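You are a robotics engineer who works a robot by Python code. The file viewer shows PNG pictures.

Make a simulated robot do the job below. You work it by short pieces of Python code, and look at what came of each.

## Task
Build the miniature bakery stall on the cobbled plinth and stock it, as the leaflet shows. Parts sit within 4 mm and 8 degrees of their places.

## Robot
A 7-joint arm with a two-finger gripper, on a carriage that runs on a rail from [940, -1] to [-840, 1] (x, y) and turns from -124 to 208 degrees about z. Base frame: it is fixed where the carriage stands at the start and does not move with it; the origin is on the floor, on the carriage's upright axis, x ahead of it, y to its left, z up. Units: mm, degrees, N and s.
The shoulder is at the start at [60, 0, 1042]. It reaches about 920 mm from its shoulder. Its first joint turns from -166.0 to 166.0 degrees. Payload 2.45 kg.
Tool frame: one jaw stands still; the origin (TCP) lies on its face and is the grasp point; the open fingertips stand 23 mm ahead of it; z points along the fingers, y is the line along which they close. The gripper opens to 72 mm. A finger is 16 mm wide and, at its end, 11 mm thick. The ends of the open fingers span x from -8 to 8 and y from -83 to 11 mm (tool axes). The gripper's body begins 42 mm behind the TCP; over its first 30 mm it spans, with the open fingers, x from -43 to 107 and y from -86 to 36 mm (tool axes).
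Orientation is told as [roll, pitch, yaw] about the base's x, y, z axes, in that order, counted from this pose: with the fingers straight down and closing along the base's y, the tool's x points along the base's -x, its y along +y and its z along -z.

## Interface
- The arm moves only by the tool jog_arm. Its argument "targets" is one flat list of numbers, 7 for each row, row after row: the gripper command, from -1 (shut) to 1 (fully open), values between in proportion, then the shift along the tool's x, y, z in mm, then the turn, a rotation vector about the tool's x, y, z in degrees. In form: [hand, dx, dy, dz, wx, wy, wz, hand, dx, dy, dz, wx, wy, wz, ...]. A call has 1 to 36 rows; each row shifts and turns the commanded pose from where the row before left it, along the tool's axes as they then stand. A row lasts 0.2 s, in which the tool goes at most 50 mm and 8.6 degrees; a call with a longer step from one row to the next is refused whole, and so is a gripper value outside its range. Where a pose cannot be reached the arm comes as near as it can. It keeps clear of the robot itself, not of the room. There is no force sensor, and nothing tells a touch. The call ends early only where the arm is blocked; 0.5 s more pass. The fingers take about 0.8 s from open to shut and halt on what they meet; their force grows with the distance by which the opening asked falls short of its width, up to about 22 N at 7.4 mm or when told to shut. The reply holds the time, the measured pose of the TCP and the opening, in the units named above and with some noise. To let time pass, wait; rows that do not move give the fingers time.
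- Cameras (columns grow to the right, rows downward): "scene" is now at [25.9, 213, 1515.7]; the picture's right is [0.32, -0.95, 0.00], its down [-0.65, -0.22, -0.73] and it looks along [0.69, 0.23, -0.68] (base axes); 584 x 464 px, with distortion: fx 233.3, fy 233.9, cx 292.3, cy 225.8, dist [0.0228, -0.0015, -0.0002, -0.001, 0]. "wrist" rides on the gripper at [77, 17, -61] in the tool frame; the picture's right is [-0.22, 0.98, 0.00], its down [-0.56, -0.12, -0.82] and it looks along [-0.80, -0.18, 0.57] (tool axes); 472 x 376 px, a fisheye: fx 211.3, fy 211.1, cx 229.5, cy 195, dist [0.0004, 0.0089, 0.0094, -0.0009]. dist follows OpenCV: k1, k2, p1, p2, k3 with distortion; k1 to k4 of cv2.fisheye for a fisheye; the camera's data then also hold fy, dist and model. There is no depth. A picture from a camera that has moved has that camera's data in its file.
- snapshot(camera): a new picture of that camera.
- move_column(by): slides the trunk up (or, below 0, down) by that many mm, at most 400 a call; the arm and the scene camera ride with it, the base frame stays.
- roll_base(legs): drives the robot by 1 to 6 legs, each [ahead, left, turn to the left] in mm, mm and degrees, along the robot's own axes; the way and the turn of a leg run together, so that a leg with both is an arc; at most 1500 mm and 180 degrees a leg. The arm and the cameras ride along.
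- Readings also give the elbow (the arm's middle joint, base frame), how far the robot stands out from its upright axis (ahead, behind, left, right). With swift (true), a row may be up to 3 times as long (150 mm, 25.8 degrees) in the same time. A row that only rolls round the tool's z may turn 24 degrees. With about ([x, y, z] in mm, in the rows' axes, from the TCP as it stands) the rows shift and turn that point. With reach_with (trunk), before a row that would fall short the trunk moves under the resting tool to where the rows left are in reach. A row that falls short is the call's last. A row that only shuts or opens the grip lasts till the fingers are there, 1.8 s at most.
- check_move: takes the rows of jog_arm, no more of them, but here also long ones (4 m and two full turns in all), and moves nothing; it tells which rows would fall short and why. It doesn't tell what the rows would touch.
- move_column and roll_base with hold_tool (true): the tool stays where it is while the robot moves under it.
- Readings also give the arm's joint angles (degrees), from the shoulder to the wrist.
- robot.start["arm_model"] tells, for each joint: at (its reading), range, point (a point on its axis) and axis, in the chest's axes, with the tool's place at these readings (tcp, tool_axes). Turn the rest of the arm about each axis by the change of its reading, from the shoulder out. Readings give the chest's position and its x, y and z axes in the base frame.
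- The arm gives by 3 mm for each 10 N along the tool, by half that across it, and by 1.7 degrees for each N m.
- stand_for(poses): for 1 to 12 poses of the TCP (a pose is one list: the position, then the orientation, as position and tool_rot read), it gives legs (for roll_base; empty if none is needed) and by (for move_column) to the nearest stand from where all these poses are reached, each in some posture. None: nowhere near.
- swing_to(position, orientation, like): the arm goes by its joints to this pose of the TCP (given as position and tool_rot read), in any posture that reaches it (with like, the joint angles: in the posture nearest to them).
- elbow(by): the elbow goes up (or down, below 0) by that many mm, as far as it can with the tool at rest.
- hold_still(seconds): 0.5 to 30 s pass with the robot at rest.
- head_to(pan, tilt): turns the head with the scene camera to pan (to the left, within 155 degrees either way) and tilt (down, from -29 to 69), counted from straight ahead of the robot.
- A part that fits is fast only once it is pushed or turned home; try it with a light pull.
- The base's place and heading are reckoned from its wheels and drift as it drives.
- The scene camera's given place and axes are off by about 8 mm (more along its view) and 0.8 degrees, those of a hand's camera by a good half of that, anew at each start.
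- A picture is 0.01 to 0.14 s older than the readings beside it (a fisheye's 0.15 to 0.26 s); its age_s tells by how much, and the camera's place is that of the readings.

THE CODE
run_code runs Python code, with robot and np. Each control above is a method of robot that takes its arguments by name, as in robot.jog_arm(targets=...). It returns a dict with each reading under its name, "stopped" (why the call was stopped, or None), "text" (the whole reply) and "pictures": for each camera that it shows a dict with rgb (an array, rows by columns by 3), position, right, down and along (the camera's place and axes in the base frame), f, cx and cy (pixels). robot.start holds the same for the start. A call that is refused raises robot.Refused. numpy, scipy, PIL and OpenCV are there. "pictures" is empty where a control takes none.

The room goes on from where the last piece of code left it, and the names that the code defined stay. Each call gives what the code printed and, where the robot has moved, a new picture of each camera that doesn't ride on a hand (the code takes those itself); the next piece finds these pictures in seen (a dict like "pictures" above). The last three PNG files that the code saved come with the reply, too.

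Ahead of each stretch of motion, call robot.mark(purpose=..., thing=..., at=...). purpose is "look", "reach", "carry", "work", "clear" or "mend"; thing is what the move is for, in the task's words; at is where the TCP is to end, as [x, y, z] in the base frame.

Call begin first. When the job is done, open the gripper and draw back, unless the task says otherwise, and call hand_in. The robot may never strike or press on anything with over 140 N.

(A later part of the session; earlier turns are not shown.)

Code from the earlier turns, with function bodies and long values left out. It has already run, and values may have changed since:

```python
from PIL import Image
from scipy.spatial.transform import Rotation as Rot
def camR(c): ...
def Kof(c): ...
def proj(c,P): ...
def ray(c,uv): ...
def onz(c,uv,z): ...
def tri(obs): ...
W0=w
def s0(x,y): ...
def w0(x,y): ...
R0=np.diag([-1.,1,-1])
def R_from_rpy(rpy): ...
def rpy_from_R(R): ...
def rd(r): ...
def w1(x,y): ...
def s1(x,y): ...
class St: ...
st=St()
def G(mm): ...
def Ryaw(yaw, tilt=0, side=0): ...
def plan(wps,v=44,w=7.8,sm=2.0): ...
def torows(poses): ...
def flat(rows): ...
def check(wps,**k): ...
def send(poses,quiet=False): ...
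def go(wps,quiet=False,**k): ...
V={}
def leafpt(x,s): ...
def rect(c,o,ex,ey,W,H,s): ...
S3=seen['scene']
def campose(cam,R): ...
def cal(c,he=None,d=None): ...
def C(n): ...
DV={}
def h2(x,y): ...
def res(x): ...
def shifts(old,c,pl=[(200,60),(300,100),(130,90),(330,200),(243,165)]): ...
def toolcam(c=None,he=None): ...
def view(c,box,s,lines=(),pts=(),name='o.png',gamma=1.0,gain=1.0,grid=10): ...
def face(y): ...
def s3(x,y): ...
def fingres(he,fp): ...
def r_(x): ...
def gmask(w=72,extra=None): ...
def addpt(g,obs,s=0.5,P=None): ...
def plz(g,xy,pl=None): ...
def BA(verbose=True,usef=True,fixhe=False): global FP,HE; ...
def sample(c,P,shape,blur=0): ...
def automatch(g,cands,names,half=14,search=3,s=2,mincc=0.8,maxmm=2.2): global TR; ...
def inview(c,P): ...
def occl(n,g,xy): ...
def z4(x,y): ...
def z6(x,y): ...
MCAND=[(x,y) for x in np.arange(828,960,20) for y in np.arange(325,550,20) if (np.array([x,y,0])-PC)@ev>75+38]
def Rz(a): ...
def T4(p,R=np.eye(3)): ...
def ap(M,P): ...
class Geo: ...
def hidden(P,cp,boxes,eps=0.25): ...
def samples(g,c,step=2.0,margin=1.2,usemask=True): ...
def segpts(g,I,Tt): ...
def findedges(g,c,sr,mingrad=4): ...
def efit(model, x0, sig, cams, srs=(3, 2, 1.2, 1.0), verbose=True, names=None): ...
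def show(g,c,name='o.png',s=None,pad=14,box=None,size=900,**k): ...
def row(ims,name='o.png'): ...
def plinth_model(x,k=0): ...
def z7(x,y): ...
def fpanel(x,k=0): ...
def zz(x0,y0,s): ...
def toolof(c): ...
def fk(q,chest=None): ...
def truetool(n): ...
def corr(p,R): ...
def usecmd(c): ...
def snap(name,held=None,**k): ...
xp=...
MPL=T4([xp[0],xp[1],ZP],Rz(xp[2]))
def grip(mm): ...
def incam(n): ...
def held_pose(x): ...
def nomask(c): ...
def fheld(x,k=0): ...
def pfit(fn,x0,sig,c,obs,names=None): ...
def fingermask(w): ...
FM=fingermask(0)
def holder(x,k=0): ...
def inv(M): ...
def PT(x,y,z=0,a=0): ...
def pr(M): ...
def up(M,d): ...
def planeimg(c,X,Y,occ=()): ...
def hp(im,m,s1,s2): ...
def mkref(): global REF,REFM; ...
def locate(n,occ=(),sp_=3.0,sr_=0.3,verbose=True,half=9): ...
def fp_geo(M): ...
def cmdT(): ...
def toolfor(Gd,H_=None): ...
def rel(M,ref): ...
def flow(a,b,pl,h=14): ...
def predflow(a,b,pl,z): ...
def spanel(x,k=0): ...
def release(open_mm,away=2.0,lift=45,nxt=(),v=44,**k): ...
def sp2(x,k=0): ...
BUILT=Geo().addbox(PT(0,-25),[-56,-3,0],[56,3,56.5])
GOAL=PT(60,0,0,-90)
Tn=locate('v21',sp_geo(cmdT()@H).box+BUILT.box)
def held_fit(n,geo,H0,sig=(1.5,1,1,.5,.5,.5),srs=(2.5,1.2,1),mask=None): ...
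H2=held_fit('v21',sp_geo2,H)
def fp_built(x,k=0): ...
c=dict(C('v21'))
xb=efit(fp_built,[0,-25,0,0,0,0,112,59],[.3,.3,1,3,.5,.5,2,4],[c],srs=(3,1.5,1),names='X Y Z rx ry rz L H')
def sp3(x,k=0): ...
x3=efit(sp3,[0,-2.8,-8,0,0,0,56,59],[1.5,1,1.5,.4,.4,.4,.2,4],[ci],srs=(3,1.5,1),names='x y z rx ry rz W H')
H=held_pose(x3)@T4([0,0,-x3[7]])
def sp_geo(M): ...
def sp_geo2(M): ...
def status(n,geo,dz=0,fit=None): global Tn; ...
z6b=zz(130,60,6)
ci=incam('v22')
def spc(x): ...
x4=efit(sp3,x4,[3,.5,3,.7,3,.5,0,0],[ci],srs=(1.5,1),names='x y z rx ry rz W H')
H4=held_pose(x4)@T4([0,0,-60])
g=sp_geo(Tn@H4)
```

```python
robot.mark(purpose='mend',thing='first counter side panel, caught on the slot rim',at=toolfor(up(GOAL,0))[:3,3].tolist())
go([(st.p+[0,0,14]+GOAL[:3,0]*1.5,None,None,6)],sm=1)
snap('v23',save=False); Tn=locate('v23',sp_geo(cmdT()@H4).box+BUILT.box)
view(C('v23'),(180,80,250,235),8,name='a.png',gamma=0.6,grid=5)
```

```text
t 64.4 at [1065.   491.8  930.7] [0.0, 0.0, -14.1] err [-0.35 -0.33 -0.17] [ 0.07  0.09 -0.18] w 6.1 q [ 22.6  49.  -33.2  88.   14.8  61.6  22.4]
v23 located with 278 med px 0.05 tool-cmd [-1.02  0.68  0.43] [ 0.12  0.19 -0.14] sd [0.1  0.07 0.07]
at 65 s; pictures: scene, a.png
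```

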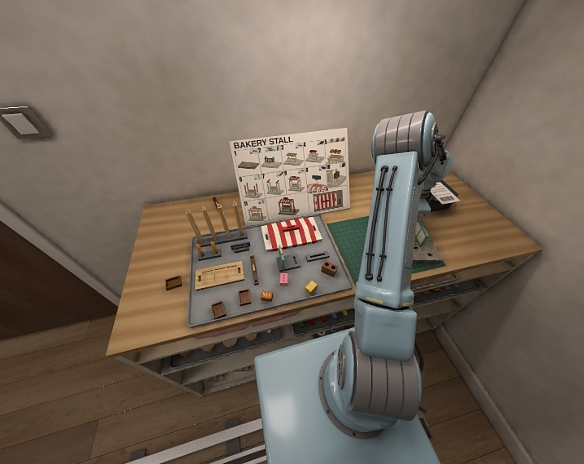

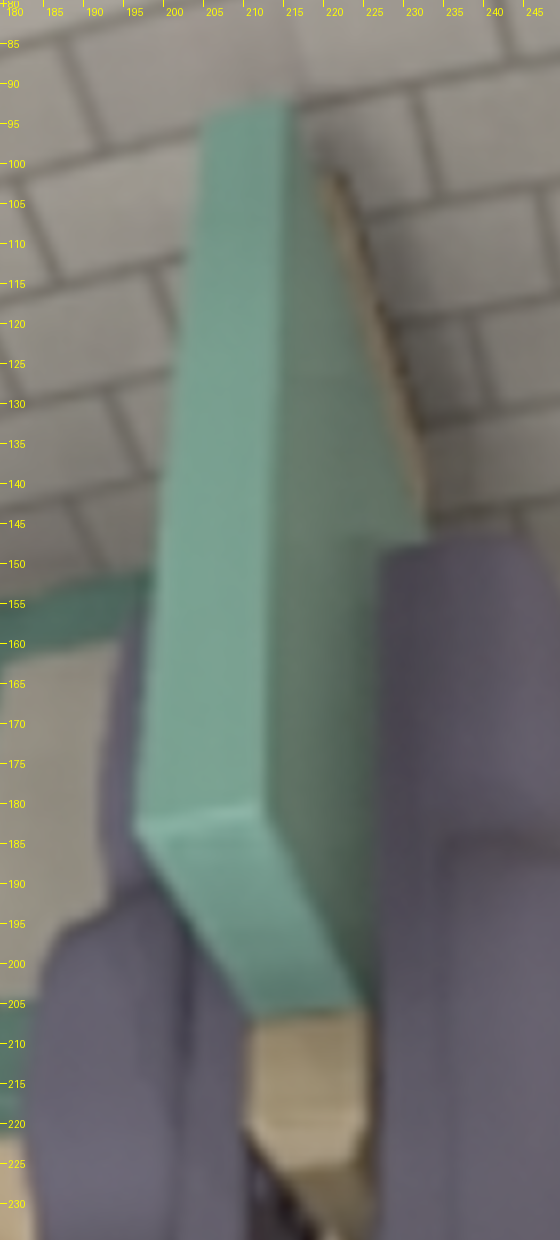

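```python
V['W0']=dict(W0); V['W0']['rgb']=W0['rgb'].astype(np.float32); V['W0'].update(stale=True,mask=gmask(72),m=None)
automatch('mat',MCAND,['v0','v3','v6','v7','v8','W0'],half=20,search=7,mincc=0.55,maxmm=4.5); BA(False)
automatch('mat',MCAND,['v0','v3','v6','v7','v8','W0'],half=20,search=3,mincc=0.55,maxmm=4.5); BA()
def sp4(x,k=0):
    x=np.array(x); d=np.zeros(3)
    if k>0: d=x[13+3*(k-1):16+3*(k-1)]
    g=Geo()
    for p,a in ((x[:3],x[3]),(x[9:12],x[12])):
        M=T4(p+d,Rz(a)); W,t,Hh,tl,th=x[4:9]
        g.addbox(M,[-W/2,-t/2,-Hh],[W/2,t/2,0]).addbox(M,[-tl/2,-t/2,0],[tl/2,t/2,th],edges=False).addpoly(M,[[-tl/2,-t/2,0],[-tl/2,t/2,0]],close=False).addpoly(M,[[tl/2,-t/2,0],[tl/2,t/2,0]],close=False)
    return g
ns=['v20','v7','v8','v0','W0']
x5=efit(sp4,np.r_[635.6,425,922.5,90,56,6,58,20,6,591,425,922.5,90,np.zeros(12)],[2,2,2,1,1,.3,3,1,0,2,2,2,1]+[.5]*9+[2,2,1.5],[C(n) for n in ns],srs=(2,1.5,1,1),names='x y z a W t H tl th x2 y2 z2 a2'+' d'*12)
row([show(sp4(x5,k),C(n),None,size=640,gamma=0.7) for k,n in enumerate(ns) if n in('v20','W0')])
```

```text
mat tracks 56
mat tracks 56
it 2 HE [-0.25  0.49  0.46 -0.45 -4.01 -3.03] sd [0.07 0.08 0.05 0.19 0.46 0.72] FP [  7.57  23.03 -31.91   1.03] cam [ 81.37  17.8  -59.45]
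{'plinth': array([871.47,  -0.11,  -0.03]), 'mat': array([849.83,  -0.04,   0.05])}
W0 19 med px 0.05 [ 0.07  0.1   0.3  -0.94 -2.45  0.37]
v0 31 med px 0.06 [-0.02 -0.01 -0.01  0.01 -0.11  0.07]
v3 115 med px 0.05 [ 0.4  -0.01  0.22 -3.89  0.92  0.15]
v4 106 med px 0.05 [-0.03  0.12  0.18  0.24 -0.46  0.14]
v5b 120 med px 0.06 [ 0.03 -0.01 -0.05 -0.14  0.01  0.23]
v6 81 med px 0.06 [-0.02 -0.    0.03  0.2  -0.03 -0.3 ]
v7 41 med px 0.06 [-0.01  0.    0.01 -0.06  0.04  0.02]
v8 38 med px 0.05 [ 0.01 -0.    0.02 -0.01  0.1  -0.02]
x=635.45(0.10) y=424.74(0.23) z=922.49(0.40) a=90.41(0.08) W=55.62(0.21) t=5.89(0.05) H=58.05(0.65) tl=20.11(0.33) x2=591.17(0.08) y2=424.48(0.26) z2=922.90(0.43) a2=90.19(0.12) d=-0.08(0.10) d=-0.06(0.29) d=0.13(0.46) d=-0.05(0.10) d=-0.05(0.30) d=-0.04(0.42) d=-0.36(0.24) d=-0.05(0.30) d=-0.24(0.46) d=-0.86(0.61) d=-0.47(0.84) d=-0.11(1.12)
  n,med px: [(234, 0.25), (110, 0.13), (95, 0.11), (56, 0.12), (98, 0.13)]
at 65 s; pictures: o.png
```

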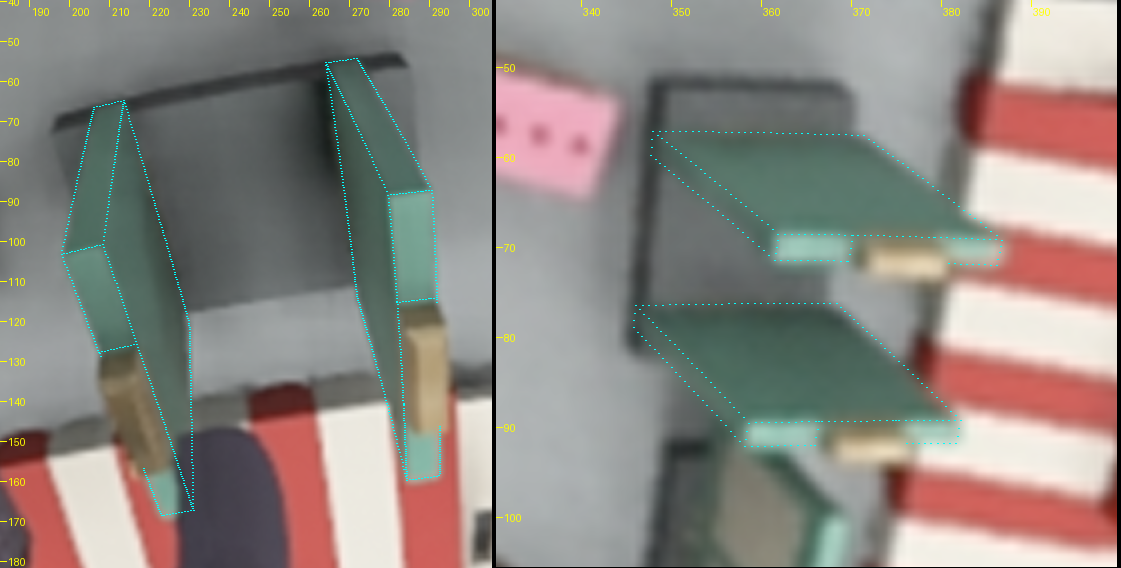

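```python
z_=zz(180,80,8); ci=incam('v23'); ci['mask']=FM
for Hh in (57,58,59):
    x4=pfit(spc,[0,-2.5,-14,0,2,0,56,Hh],[6,.7,6,.7,10,.5,0,0],ci,[z_(135,823),z_(262,805),z_(203,111),z_(289,96),z_(248,1020),z_(367,1005)])
    x4=efit(sp3,x4,[1.5,.5,1.5,.7,1,.5,0,0],[ci],srs=(1,),names='x y z rx ry rz W H')
    H4=held_pose(x4)@T4([0,0,-Hh]); print('  tab tip vs goal',rel(Tn@H4@T4([0,0,-11]),GOAL))
    if Hh==58: Hk=H4.copy()
def sp_geo(M): return Geo().addbox(M,[-28,-3,0],[28,3,58]).addbox(M,[-15,-3,-10.5],[15,3,0]).addbox(M,[-10,-3,58],[10,3,65],edges=False)
def sp_geo2(M): return Geo().addbox(M,[-28,-3,0],[28,3,58]).addbox(M,[-10,-3,58],[10,3,65],edges=False).addpoly(M,[[-10,-3,58],[-10,3,58]],close=False)
g=sp_geo(Tn@Hk); g.seg+=plinth_model(xp).seg
row([view(C('v23'),(200,85,245,155),12,name=None,gamma=0.6),show(g,C('v23'),None,box=(200,85,245,155),s=12,gamma=0.6)])
```

```text
[  0.84  -2.13 -13.51   0.05   3.38   0.16  56.    57.  ] res [-0.53  0.24  0.44 -0.11 -0.15  0.35  0.22 -0.26  0.33 -0.16 -0.34 -0.06]
x=-0.74(0.52) y=-2.55(0.26) z=-12.39(0.47) rx=0.37(0.22) ry=3.40(0.69) rz=-0.10(0.38)
  n,med px: [(136, 0.32)]
  tab tip vs goal [-3.38  0.17  4.26 -0.34  3.52 -0.2 ]
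[  0.43  -2.24 -13.32   0.16   3.07   0.1   56.    58.  ] res [-0.44  0.24  0.4  -0.14 -0.07  0.32  0.15 -0.27  0.35 -0.11 -0.4  -0.03]
x=-1.39(0.43) y=-2.81(0.21) z=-12.05(0.43) rx=0.41(0.22) ry=2.95(0.65) rz=-0.15(0.34)
  n,med px: [(137, 0.21)]
  tab tip vs goal [-2.26 -0.16  2.89 -0.38  3.07 -0.16]
[  0.04  -2.35 -13.14   0.27   2.77   0.03  56.    59.  ] res [-0.36  0.23  0.36 -0.17  0.01  0.3   0.09 -0.28  0.37 -0.07 -0.46 -0.01]
x=-1.54(0.43) y=-2.84(0.21) z=-12.00(0.43) rx=0.45(0.21) ry=2.79(0.64) rz=-0.21(0.34)
  n,med px: [(137, 0.2)]
  tab tip vs goal [-1.96 -0.25  1.83 -0.42  2.91 -0.1 ]
at 65 s; pictures: o.png
```

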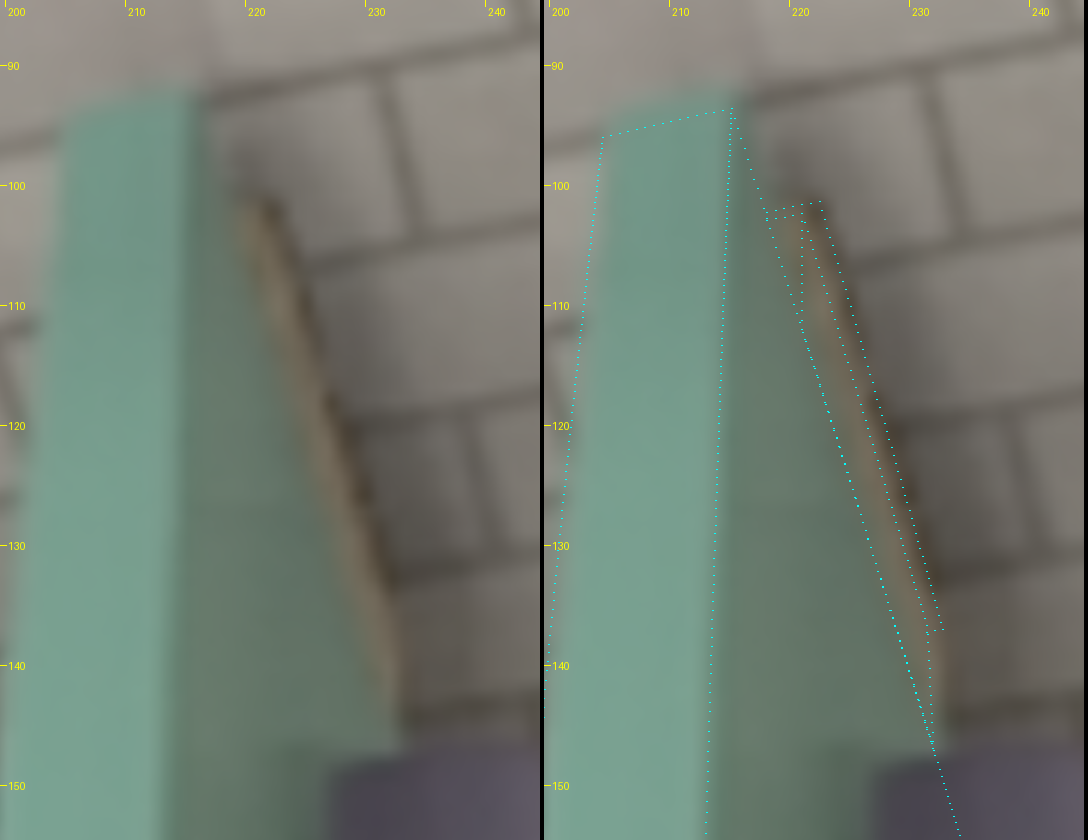

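```python
H=held_pose([-0.35,-2.5,-13.0,0.25,3.05,0])@T4([0,0,-58]); OFF=inv(Tn)@cmdT(); print(rel(Tn@H@T4([0,0,-11]),GOAL))
go([(*pr(toolfor(up(GOAL,14))),None,4),(*pr(toolfor(up(GOAL,7))),None,3)],sm=1,w=3)
status('v24',sp_geo,0)
g=sp_geo(Tn@H); g.seg+=plinth_model(xp).seg
row([view(C('v24'),(190,80,250,200),7,name=None,gamma=0.6),show(g,C('v24'),None,box=(190,80,250,200),s=7,gamma=0.6)])
```

```text
[-3.41  0.36  3.85 -0.21  3.17 -0.31]
t 66.2 at [1067.3  490.3  925.1] [0.1, -3.1, -13.7] err [ 1.76 -1.21  1.9 ] [-0.03  0.18 -0.08] w 6.1 q [ 20.8  49.5 -34.4  89.3  15.4  57.6  24.1]
v24 located with 272 med px 0.05 tool-cmd [-0.36  0.86  0.87] [-0.09  0.26 -0.09] sd [0.09 0.06 0.07]
part vs goal [ 0.61  0.16  7.52 -0.23  0.01  0.05]
at 67 s; pictures: scene, o.png
```

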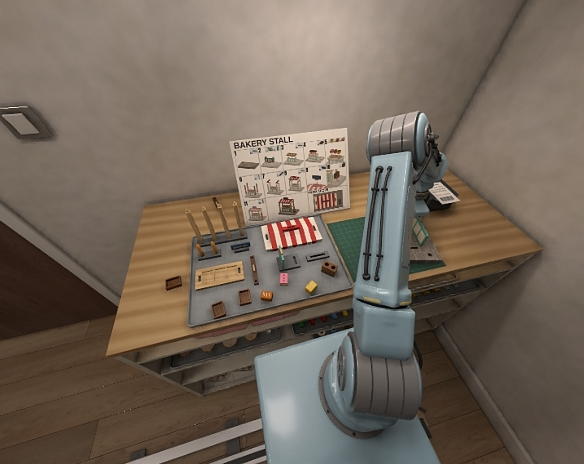

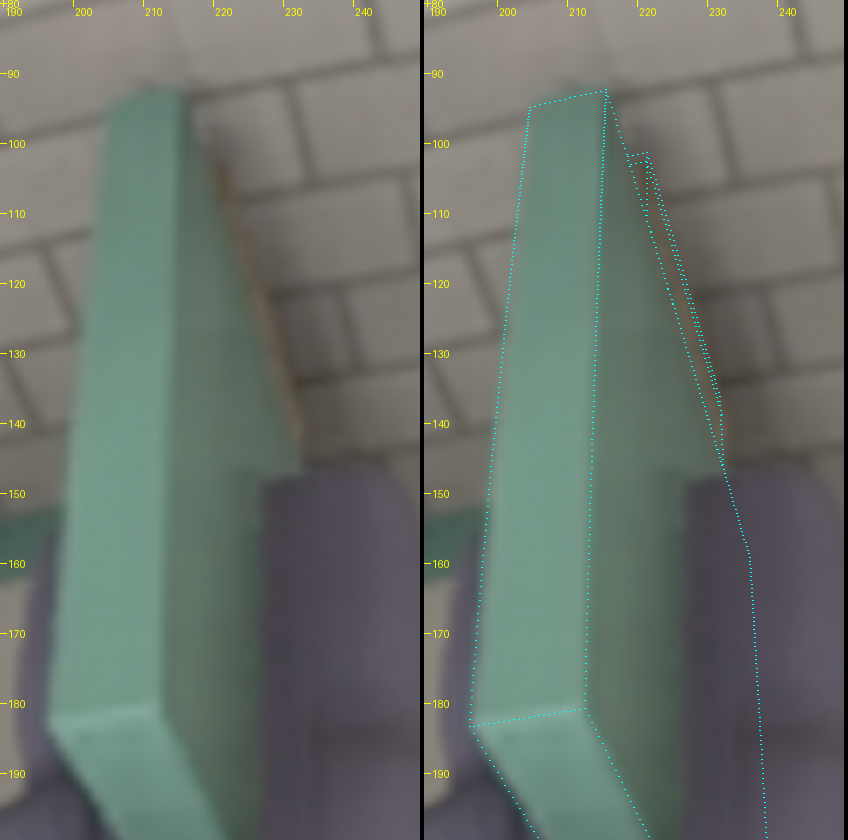

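```python
robot.mark(purpose='work',thing='press the side panel home',at=toolfor(GOAL)[:3,3].tolist())
OFF=OFF@T4([-0.3,0,0])
go([(*pr(toolfor(up(GOAL,-6))),None,4)],sm=1)
status('v25',sp_geo,6)
g=sp_geo(Tn@H); g.seg+=plinth_model(xp).seg
row([view(C('v25'),(190,80,250,200),7,name=None,gamma=0.6),show(g,C('v25'),None,box=(190,80,250,200),s=7,gamma=0.6)])
```

```text
t 67.8 at [1065.6  490.7  918.2] [0.1, -3.5, -13.7] err [-0.23 -0.74  7.98] [-0.12 -0.21 -0.08] w 6.1 q [ 20.8  50.2 -34.3  89.6  16.1  56.2  24.3]
v25 located with 266 med px 0.05 tool-cmd [-0.94  0.85  6.91] [-0.13 -0.25 -0.06] sd [0.07 0.06 0.06]
part vs goal [ 0.75  0.08  0.56 -0.15 -0.49  0.07]
at 68 s; pictures: scene, o.png
```

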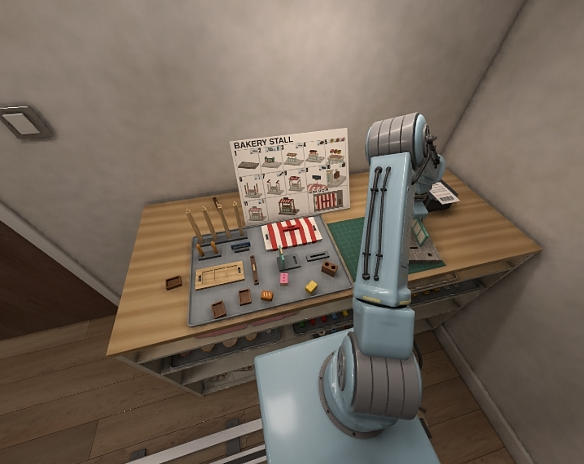

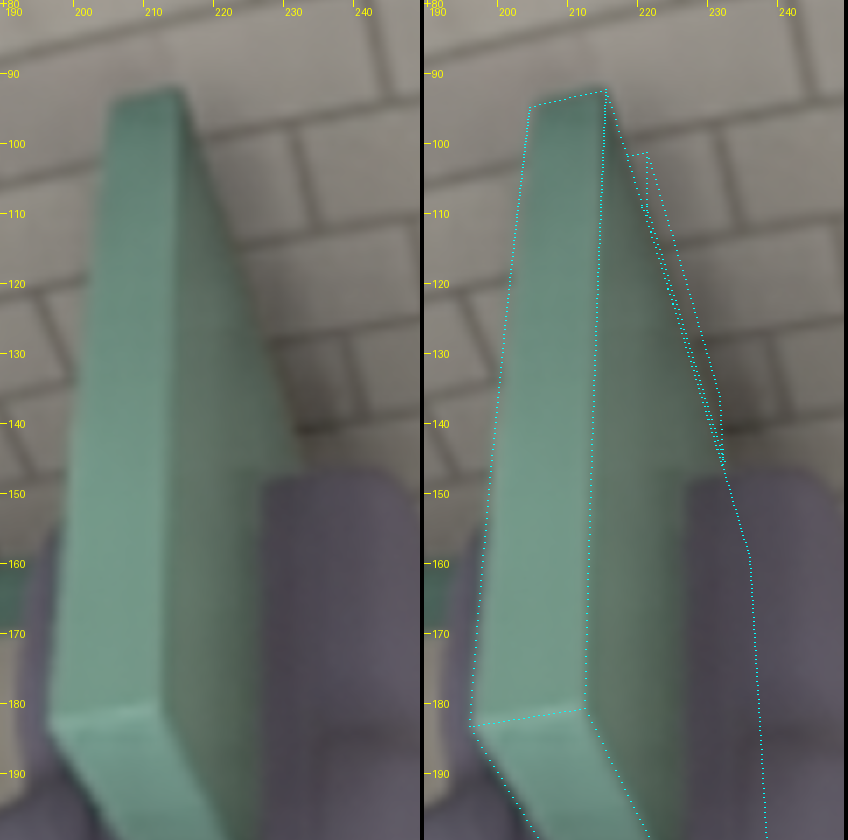

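```python
go([(*pr(toolfor(up(GOAL,2.2))),None,5)],sm=1)
status('v26',sp_geo,0)
```

```text
t 69.2 at [1065.4  491.1  918.1] [0.0, -3.0, -13.8] err [-0.43 -0.34 -0.32] [-0.1   0.3  -0.19] w 6.1 q [ 21.   49.9 -34.1  89.5  15.9  56.9  24.1]
v26 located with 270 med px 0.05 tool-cmd [-0.55  0.78 -0.01] [-0.1   0.27 -0.09] sd [0.08 0.06 0.06]
part vs goal [ 0.73  0.03  1.86 -0.24  0.02  0.04]
at 70 s; pictures: scene
```

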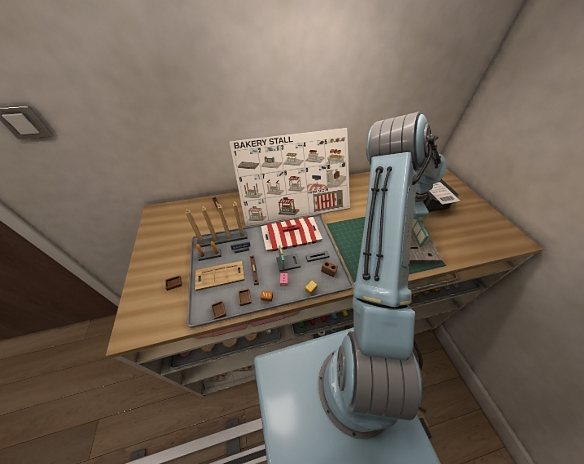

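```python
go([(*pr(toolfor(up(GOAL,-1.5))),None,4)],sm=1)
robot.mark(purpose='clear',thing='first counter side panel',at=(st.p+[0,0,55]).tolist())
p,R=st.p.copy(),st.R.copy(); grip(24)
BUILT=Geo().addbox(PT(0,-25),[-56,-3,0],[56,3,58]).addbox(PT(60,0,0,-90),[-28,-3,0],[28,3,58]).addbox(PT(60,0,0,-90),[-10,-3,58],[10,3,65],edges=False)
robot.mark(purpose='reach',thing='second counter side panel',at=[588.5,425,914])
go([(p+R[:,1]*2+[0,0,2],None,None,4),(p+R[:,1]*2+[0,0,60],None,None,30),([1020,490,990],Ryaw(-5)),([615,425,990],Ryaw(90)),([584,424.7,965],Ryaw(90))],sm=1.5)
c=snap('v27',save=False)
def spanel(x,k=0):
    M=T4(x[:3],Rz(x[3])); W,t,Hh,tl,th=x[4:9]
    return Geo().addbox(M,[-W/2,-t/2,-Hh],[W/2,t/2,0]).addbox(M,[-tl/2,-t/2,0],[tl/2,t/2,th],edges=False).addpoly(M,[[-tl/2,-t/2,0],[-tl/2,t/2,0]],close=False)
xs2=efit(spanel,[591.1,424.6,922.8,90,56,6,58,20,7],[2,2,.5,1,0,0,0,0,0],[C('v27')],srs=(2,1.2,1),names='x y z a W t H tl th')
show(spanel(xs2),C('v27'),name='a.png',gamma=.7)
```

```text
t 70.3 at [1065.7  489.8  918. ] [0.1, -3.1, -13.7] err [-0.13 -1.64  3.28] [-0.03  0.18 -0.08] w 6.1 q [ 21.   50.1 -34.1  89.5  16.   56.5  24.2]
t 70.9 at [1065.5  491.5  915.8] [0.0, -3.2, -13.7] err [-0.33  0.06  1.08] [-0.15  0.11 -0.09] w 23.9 q [ 20.9  50.2 -34.1  89.7  16.2  56.2  24.2]
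t 75.2 at [581.8 423.8 966.9] [-0.1, -0.1, 89.9] err [-2.2 -0.9  1.9] [ 0.1 -0.1 -0.1] w 23.9 q [-21.3  20.9  -8.4 128.7  -3.5  35.5   0.8]
x=591.80(0.12) y=423.90(0.26) z=922.59(0.43) a=89.54(0.20)
  n,med px: [(98, 0.22)]
at 76 s; pictures: scene, a.png
```

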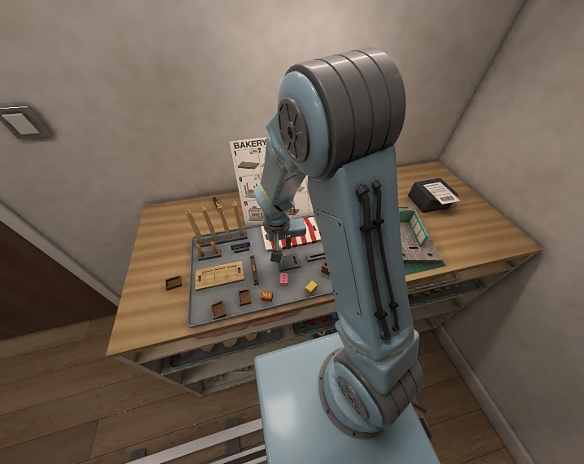

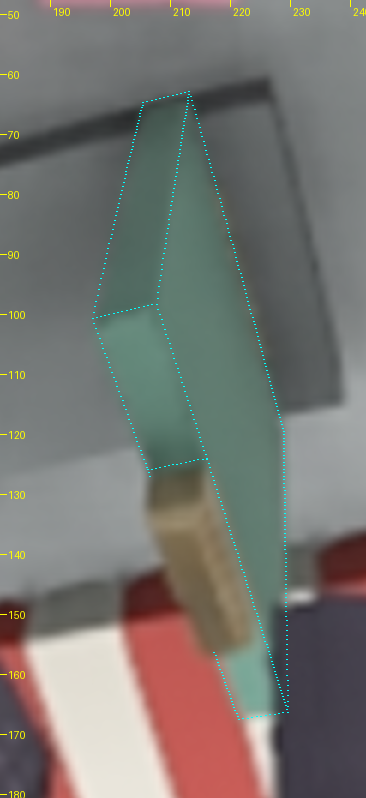

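```python
go([([587.3,424.3,945],Ryaw(90)),([589.0,424.3,914],None,None,25)],sm=1.5)
grip(0)
H=T4([0,-2.6,49.2],R0)
GOAL=PT(-60,0,0,-90); OFF=T4([-0.4,-0.6,0.5])
robot.mark(purpose='carry',thing='second counter side panel',at=toolfor(GOAL)[:3,3].tolist())
go([([589,424.3,934],None,None,14),([595,424,975],None,None,30),pr(toolfor(PT(-64,70,45,-90))),(*pr(toolfor(PT(-63.5,6,26,-90))),None,30),(*pr(toolfor(PT(-60.4,0,15.5,-90))),None,8)],sm=1.5)
c=snap('v28',save=False)
Tn=locate('v28',sp_geo(cmdT()@H).box+BUILT.box); print('part vs goal',rel(Tn@H,GOAL))
H2=held_fit('v28',sp_geo2,H,sig=(1.5,.7,1,.4,.4,.4)); print('tab vs goal',rel(Tn@H2@T4([0,0,-11]),GOAL))
g=sp_geo(Tn@H2); g.seg+=plinth_model(xp).seg
row([view(C('v28'),(190,80,250,220),7,name=None,gamma=0.6,grid=5),show(g,C('v28'),None,box=(190,80,250,220),s=7,gamma=0.6)])
```

```text
t 76.7 at [588.7 422.1 917.3] [-0.1, -0.1, 89.9] err [-0.3 -2.2  3.3] [ 0.1 -0.1 -0.1] w 23.9 q [-18.7  27.5  -6.3 131.    1.3  25.1   0.9]
t 77.5 at [588.9 422.3 917.2] [-0.1, -0.1, 89.9] err [-0.1 -2.   3.2] [ 0.1 -0.1 -0.1] w 5.8 q [-18.7  27.5  -6.3 131.    1.3  25.1   0.9]
t 82.2 at [1035.   374.3  936.9] [-0.1, 0.1, -13.8] err [-0.81 -0.38  1.14] [-0.07  0.12 -0.05] w 5.8 q [ 24.8  37.7 -33.9 111.4  19.3  47.1  14.7]
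v28 located with 129 med px 0.06 tool-cmd [0.03 0.61 0.21] [-0.06 -0.07  0.01] sd [0.22 0.21 0.13]
part vs goal [ 0.36 -0.44 15.22 -0.04 -0.09  0.01]
dx=-0.47(0.37) dy=0.06(0.20) dz=0.32(0.58) rx=0.16(0.17) ry=0.09(0.28) rz=-0.00(0.32)
  n,med px: [(122, 0.27)]
tab vs goal [ 0.83 -0.42  3.89 -0.2   0.    0.01]
at 83 s; pictures: scene, o.png
```

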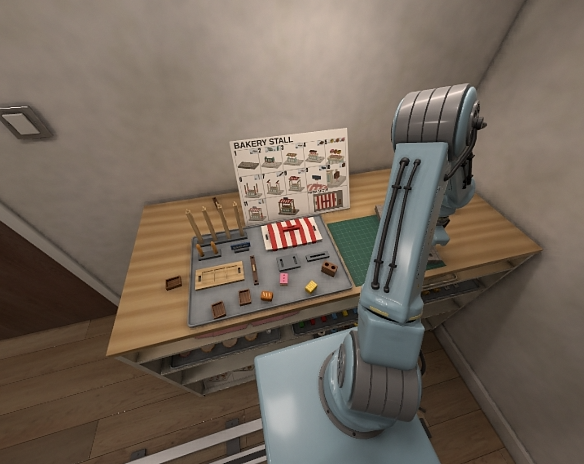

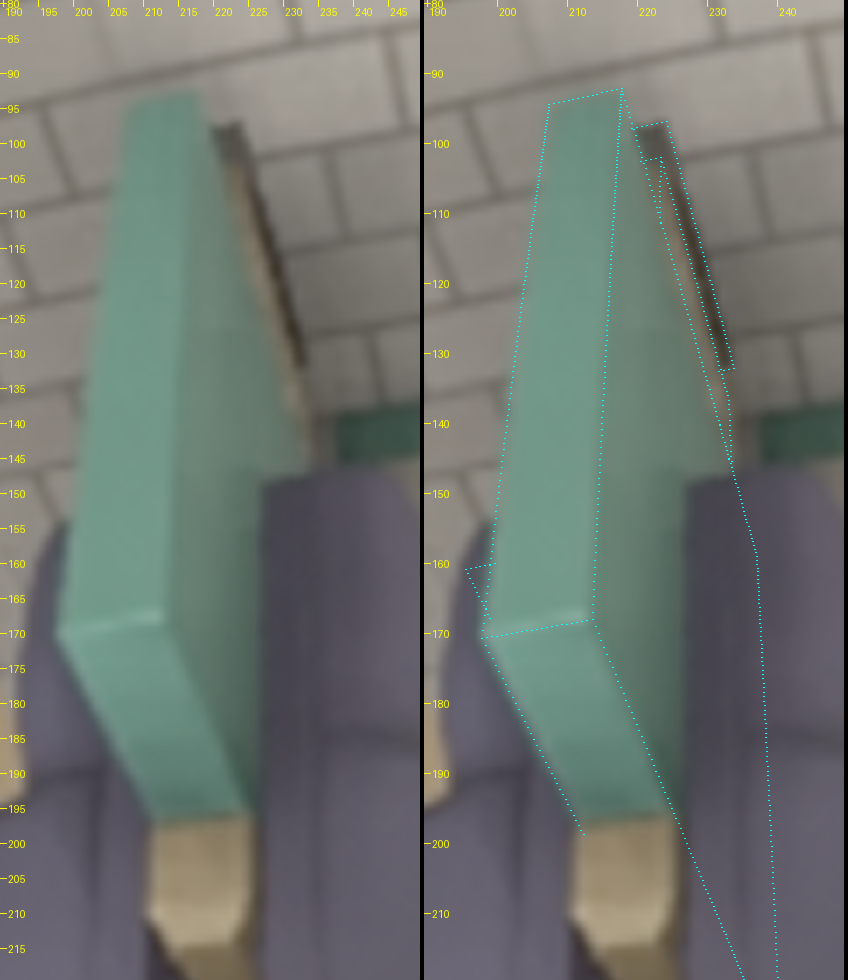

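```python
z_=zz(190,80,7); ci=incam('v28')
x4=pfit(spc,[0,-2.5,-9,0,0,0,56,58],[6,.7,6,.5,1,.5,0,0],ci,[z_(55,634),z_(164,616),z_(126,106),z_(199,91),z_(150,826),z_(252,814)])
H3=held_pose(x4)@T4([0,0,-58]); print('tab vs goal',rel(Tn@H3@T4([0,0,-11]),GOAL))
H=T4((H3[:3,3]+H2[:3,3])/2,R0); print(H[:3,3],'tab vs goal',rel(Tn@H@T4([0,0,-11]),GOAL))
OFF=inv(Tn)@cmdT()
go([(*pr(toolfor(up(GOAL,13))),None,3),(*pr(toolfor(up(GOAL,6))),None,4)],sm=1)
status('v29',sp_geo,0)
```

```text
[ 0.07 -2.3  -9.07  0.07 -0.56 -0.08 56.   58.  ] res [-0.09  0.09  0.2  -0.06  0.06  0.04 -0.03 -0.11  0.37  0.08 -0.55 -0.07]
tab vs goal [ 0.98 -0.23  4.49 -0.12 -0.65  0.09]
[-0.48 -2.46 49.22] tab vs goal [ 0.86 -0.31  4.19 -0.04 -0.09  0.01]
t 83.8 at [1035.2  374.8  929.3] [-0.1, -0.2, -13.9] err [ 0.08 -0.32  2.74] [-0.21 -0.24 -0.14] w 5.8 q [ 25.   38.4 -33.3 111.9  20.6  45.5  14.6]
v29 located with 125 med px 0.06 tool-cmd [-0.28  0.53  0.83] [-0.18 -0.34  0.02] sd [0.2  0.19 0.13]
part vs goal [-0.03 -0.18  6.62 -0.05 -0.29  0.01]
at 84 s; pictures: scene
```

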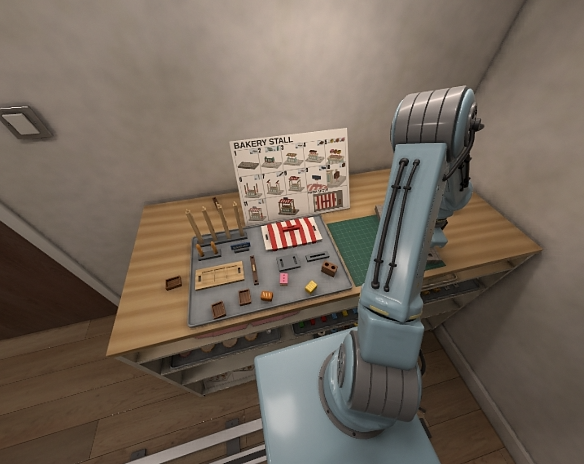

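```python
robot.mark(purpose='work',thing='press the side panel home',at=toolfor(GOAL)[:3,3].tolist())
go([(*pr(toolfor(up(GOAL,-5))),None,4)],sm=1)
status('v30',sp_geo,5)
row([view(C('v30'),(190,80,250,220),5,name=None,gamma=0.6,grid=10),view(C('v27'),(300,0,472,170),6,name=None)],'a.png')
Image.fromarray(np.hstack([rect(C(n),[300,500,859],[1,0,0],[0,-1,0],240,200,4) for n in ('v27',)]+[rect(dict(S3,rgb=S3['rgb']),[300,500,859],[1,0,0],[0,-1,0],240,200,4)])).save('b.png')
```

```text
t 85.3 at [1036.4  373.9  921.7] [0.1, -0.2, -13.7] err [ 1.28 -1.22  6.14] [-0.01 -0.29  0.06] w 5.8 q [ 25.5  39.2 -32.6 112.   21.5  44.5  14.3]
v30 located with 122 med px 0.06 tool-cmd [-0.17  0.51  5.17] [-0.1  -0.29  0.08] sd [0.17 0.17 0.12]
part vs goal [ 0.02 -0.12 -0.04  0.02 -0.21  0.07]
at 86 s; pictures: scene, a.png, b.png
```

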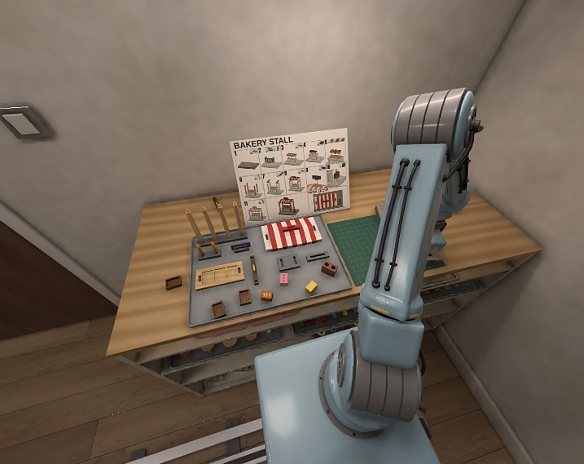

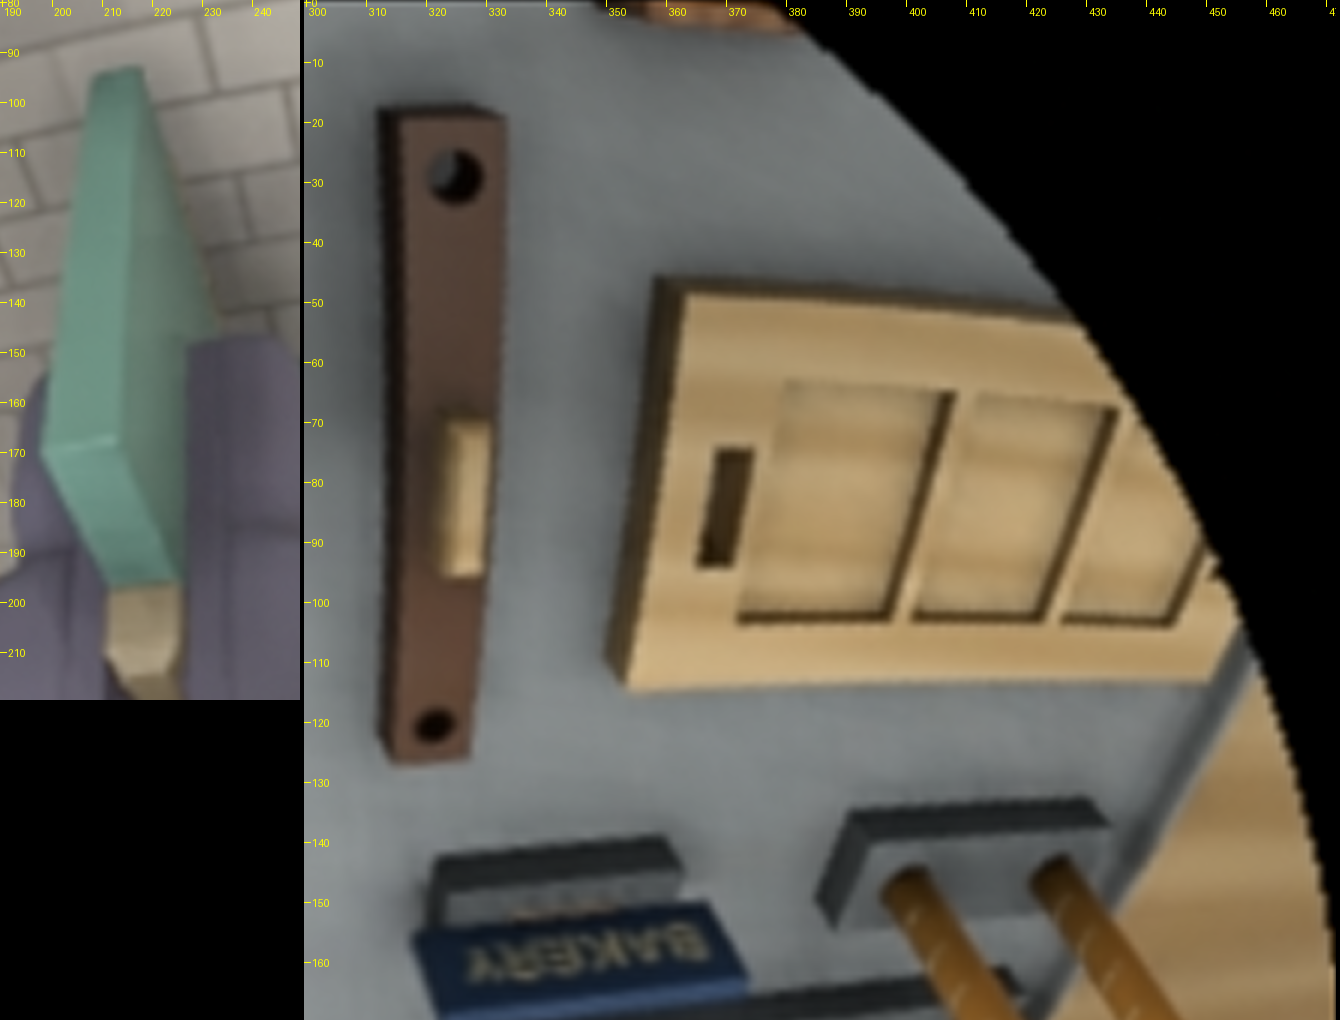

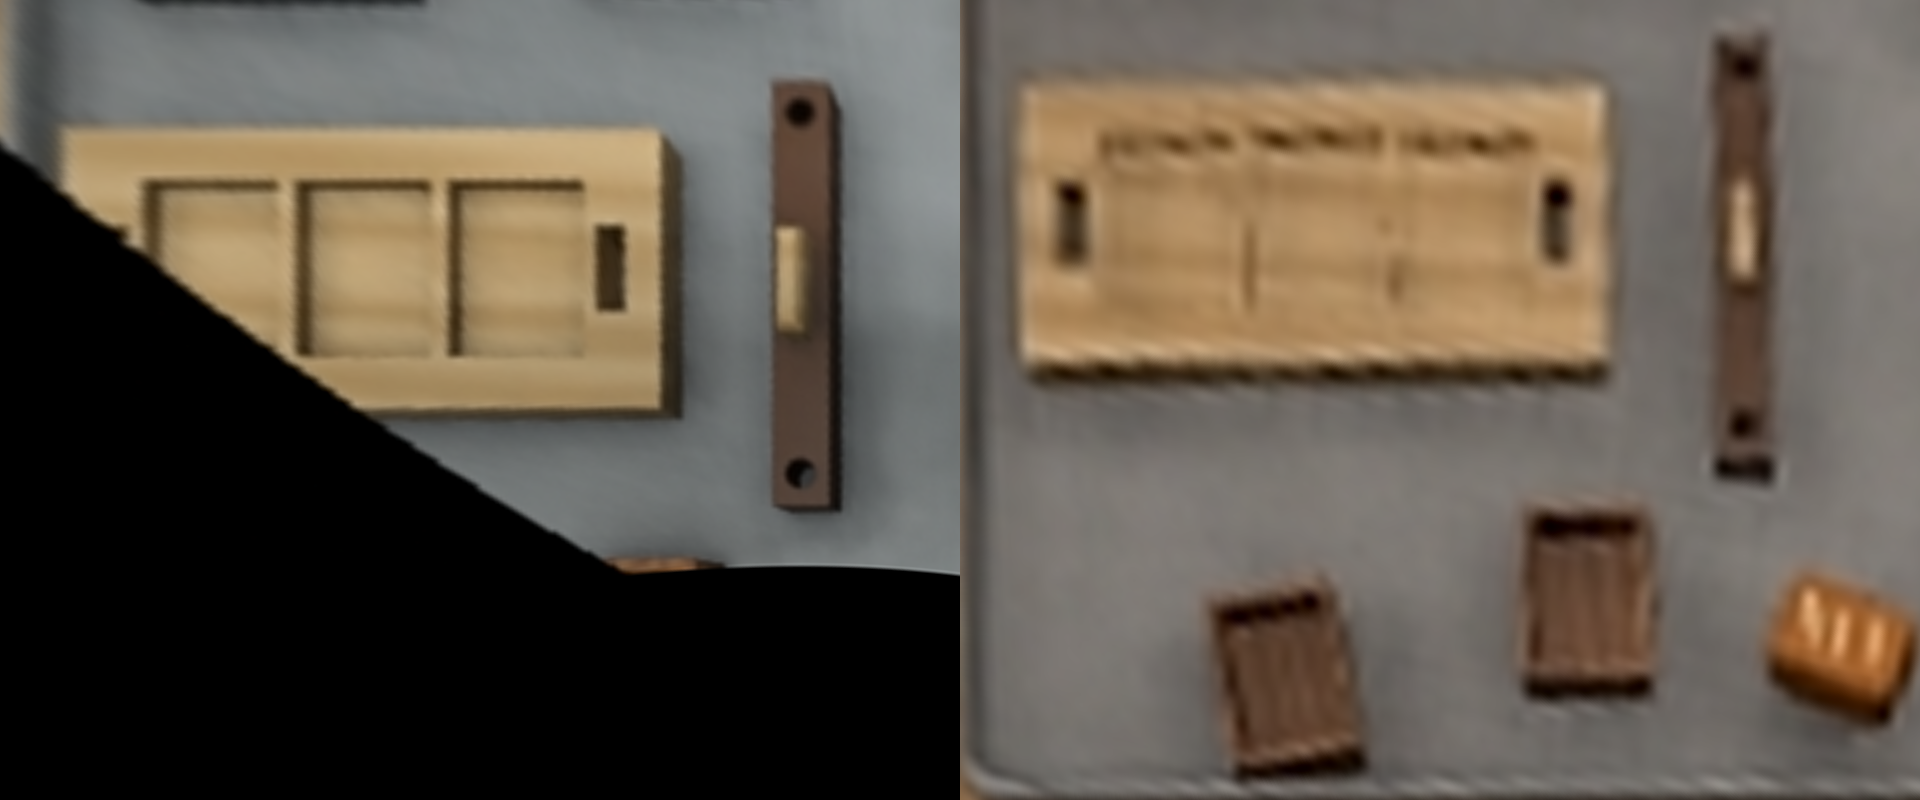

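```python
BUILT.addbox(PT(-60,0,0,-90),[-28,-3,0],[28,3,58]).addbox(PT(-60,0,0,-90),[-10,-3,58],[10,3,65],edges=False)
view(C('v27'),(310,130,472,310),6,name='a.png')
def ct_geo(M,d=(150,70,8,60,6.6,20.6,38,33,43)):   # origin: middle of the top face
    L,W,T,sx,sw,sl,rx,rw,rl=d; g=Geo().addbox(M,[-L/2,-W/2,-T],[L/2,W/2,0])
    for i in (-1,1): g.addrect(M,i*sx,0,sw,sl)
    for i in (-1,0,1): g.addrect(M,i*rx,0,rw,rl)
    return g
def ctm(x,k=0): return ct_geo(T4(x[:3],Rz(x[3])),x[4:13])
xc=efit(ctm,[391,433,859,0,150,70,8,60,6.6,20.6,38,33,43],[3,3,3,1,3,2,2,0.01,.5,1,1,1,1],[C('v27'),C('v20')],srs=(2,1.2,1),names='x y z a L W T sx sw sl rx rw rl')
```

```text
x=392.39(0.86) y=432.09(0.44) z=860.40(0.80) a=0.04(0.08) L=147.31(0.78) W=69.31(0.36) T=9.56(0.19) sx=60.00(0.01) sw=6.59(0.50) sl=21.19(0.36) rx=37.89(0.19) rw=33.73(0.18) rl=43.91(0.27)
  n,med px: [(268, 0.06), (93, 0.21)]
at 86 s; pictures: a.png
```

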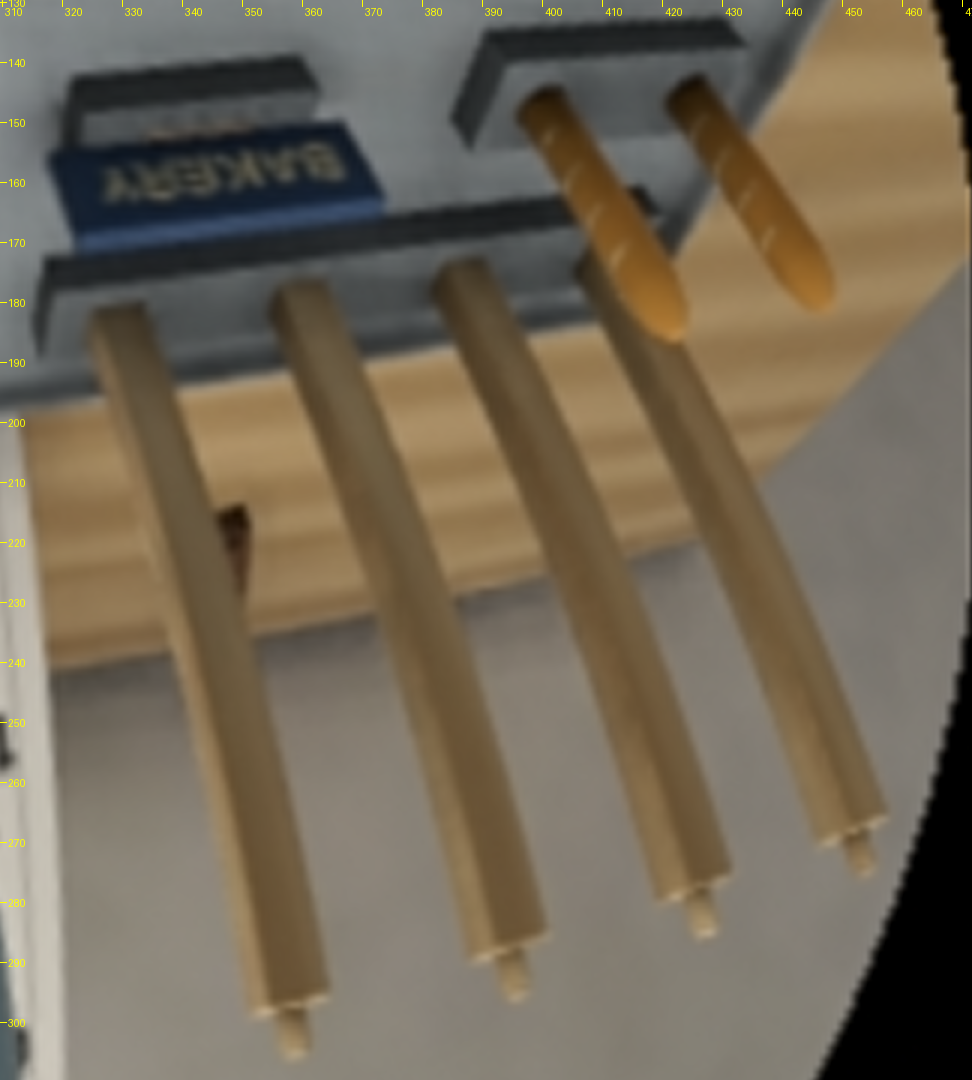

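```python
za=zz(310,130,6); zb=zz(40,0,4)
for n,a,b in [('bag1 tip',(672,338),(1053,131)),('bag2 tip',(820,305),(1160,131)),('peg1',(296,1057),(862,398)),('peg2',(518,998),(1006,378)),('peg3',(706,935),(1143,372)),('peg4',(867,874),(1268,368)),('sign r',(74,243),(757,143)),('sign l',(386,205),(905,122))]:
    print(n,tri([(C('v27'),za(*a)),(C('v0'),zb(*b))]))
```

```text
bag1 tip (array([388.6 , 515.57, 924.23]), [[0.7, -0.4], [-0.4, 0.4]])
bag2 tip (array([343.86, 516.34, 922.47]), [[0.4, -0.2], [-0.2, 0.2]])
peg1 (array([ 479.87,  571.63, 1022.81]), [[0.4, -0.2], [-0.3, 0.2]])
peg2 (array([ 434.2 ,  570.38, 1023.1 ]), [[0.6, -0.2], [-0.5, 0.3]])
peg3 (array([ 388.02,  571.53, 1023.11]), [[0.3, -0.1], [-0.2, 0.2]])
peg4 (array([ 342.01,  571.12, 1023.31]), [[0.2, -0.1], [-0.1, 0.1]])
sign r (array([501.65, 515.41, 885.79]), [[1.4, -0.8], [-0.8, 0.6]])
sign l (array([439.2 , 514.91, 886.94]), [[0.2, -0.1], [-0.1, 0.1]])
at 86 s; pictures: none, as the robot has not moved
```

```python
robot.mark(purpose='clear',thing='second counter side panel',at=(st.p+[0,0,70]).tolist())
go([(*pr(toolfor(up(GOAL,-1))),None,4)],sm=1,quiet=True)
p,R=st.p.copy(),st.R.copy(); grip(24)
go([(p+R[:,1]*2+[0,0,1],None,None,4),(p+R[:,1]*2+[0,0,50],None,None,30),(ap(MPL,[-35,25,125]),Ryaw(-10),72,30)],sm=1.5)
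snap('v31'); Tn=locate('v31',BUILT.box)
def sides(x,k=0):
    g=Geo()
    for i,X in enumerate((-60,60)):
        dx,dy,dz,ly,lx=x[5*i:5*i+5]
        M=PT(X+dx,dy,dz)@T4([0,0,0],Rot.from_rotvec([lx,ly,0],degrees=True).as_matrix())@T4([0,0,0],Rz(-90))
        g.addbox(M,[-28,-3,0],[28,3,x[10]]).addbox(M,[-10,-3,x[10]],[10,3,x[10]+5],skip='t')
    M=PT(0,-25+x[11],0)@T4([0,0,0],Rot.from_rotvec([x[12],0,0],degrees=True).as_matrix()); g.addbox(M,[-x[13]/2,-3,0],[x[13]/2,3,x[14]])
    return g
xsd=efit(sides,np.r_[np.zeros(10),58,0,0,112,58],[.3,.3,.5,2,.3]*2+[1,.3,2,1,1],[C('v31')],srs=(2.5,1.5,1),names='dx dy dz leanX rx dx dy dz leanX rx H fy frx L fH')
show(sides(xsd),C('v31'),size=1300,gamma=0.7)
```

```text
t 87.2 at [1034.3  374.3  920.5] [-0.1, 0.2, -13.7] err [-0.82 -0.82  0.94] [-0.11  0.14  0.06] w 23.8 q [ 25.8  39.2 -32.4 111.9  21.5  45.   13.9]
t 88.9 at [1015.2  402.7  998.5] [0.0, 0.4, -10.3] err [-1.5  -0.75  1.94] [ 0.07  0.39 -0.3 ] w 71.6 q [ 18.8  32.5 -36.6 107.3  10.3  56.9  17.9]
v31 located with 212 med px 0.04 tool-cmd [-1.19  1.26  0.69] [ 0.16  0.06 -0.22] sd [0.29 0.22 0.17]
dx=-0.13(0.17) dy=0.08(0.22) dz=-0.09(0.41) leanX=-0.24(0.21) rx=0.03(0.26) dx=-0.10(0.17) dy=-0.23(0.18) dz=0.17(0.36) leanX=0.01(0.22) rx=-0.17(0.20) H=57.69(0.37) fy=0.04(0.12) frx=-0.92(0.49) L=112.05(0.44) fH=57.72(0.47)
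  n,med px: [(409, 0.14)]
at 89 s; pictures: scene, v31.png, o.png
```

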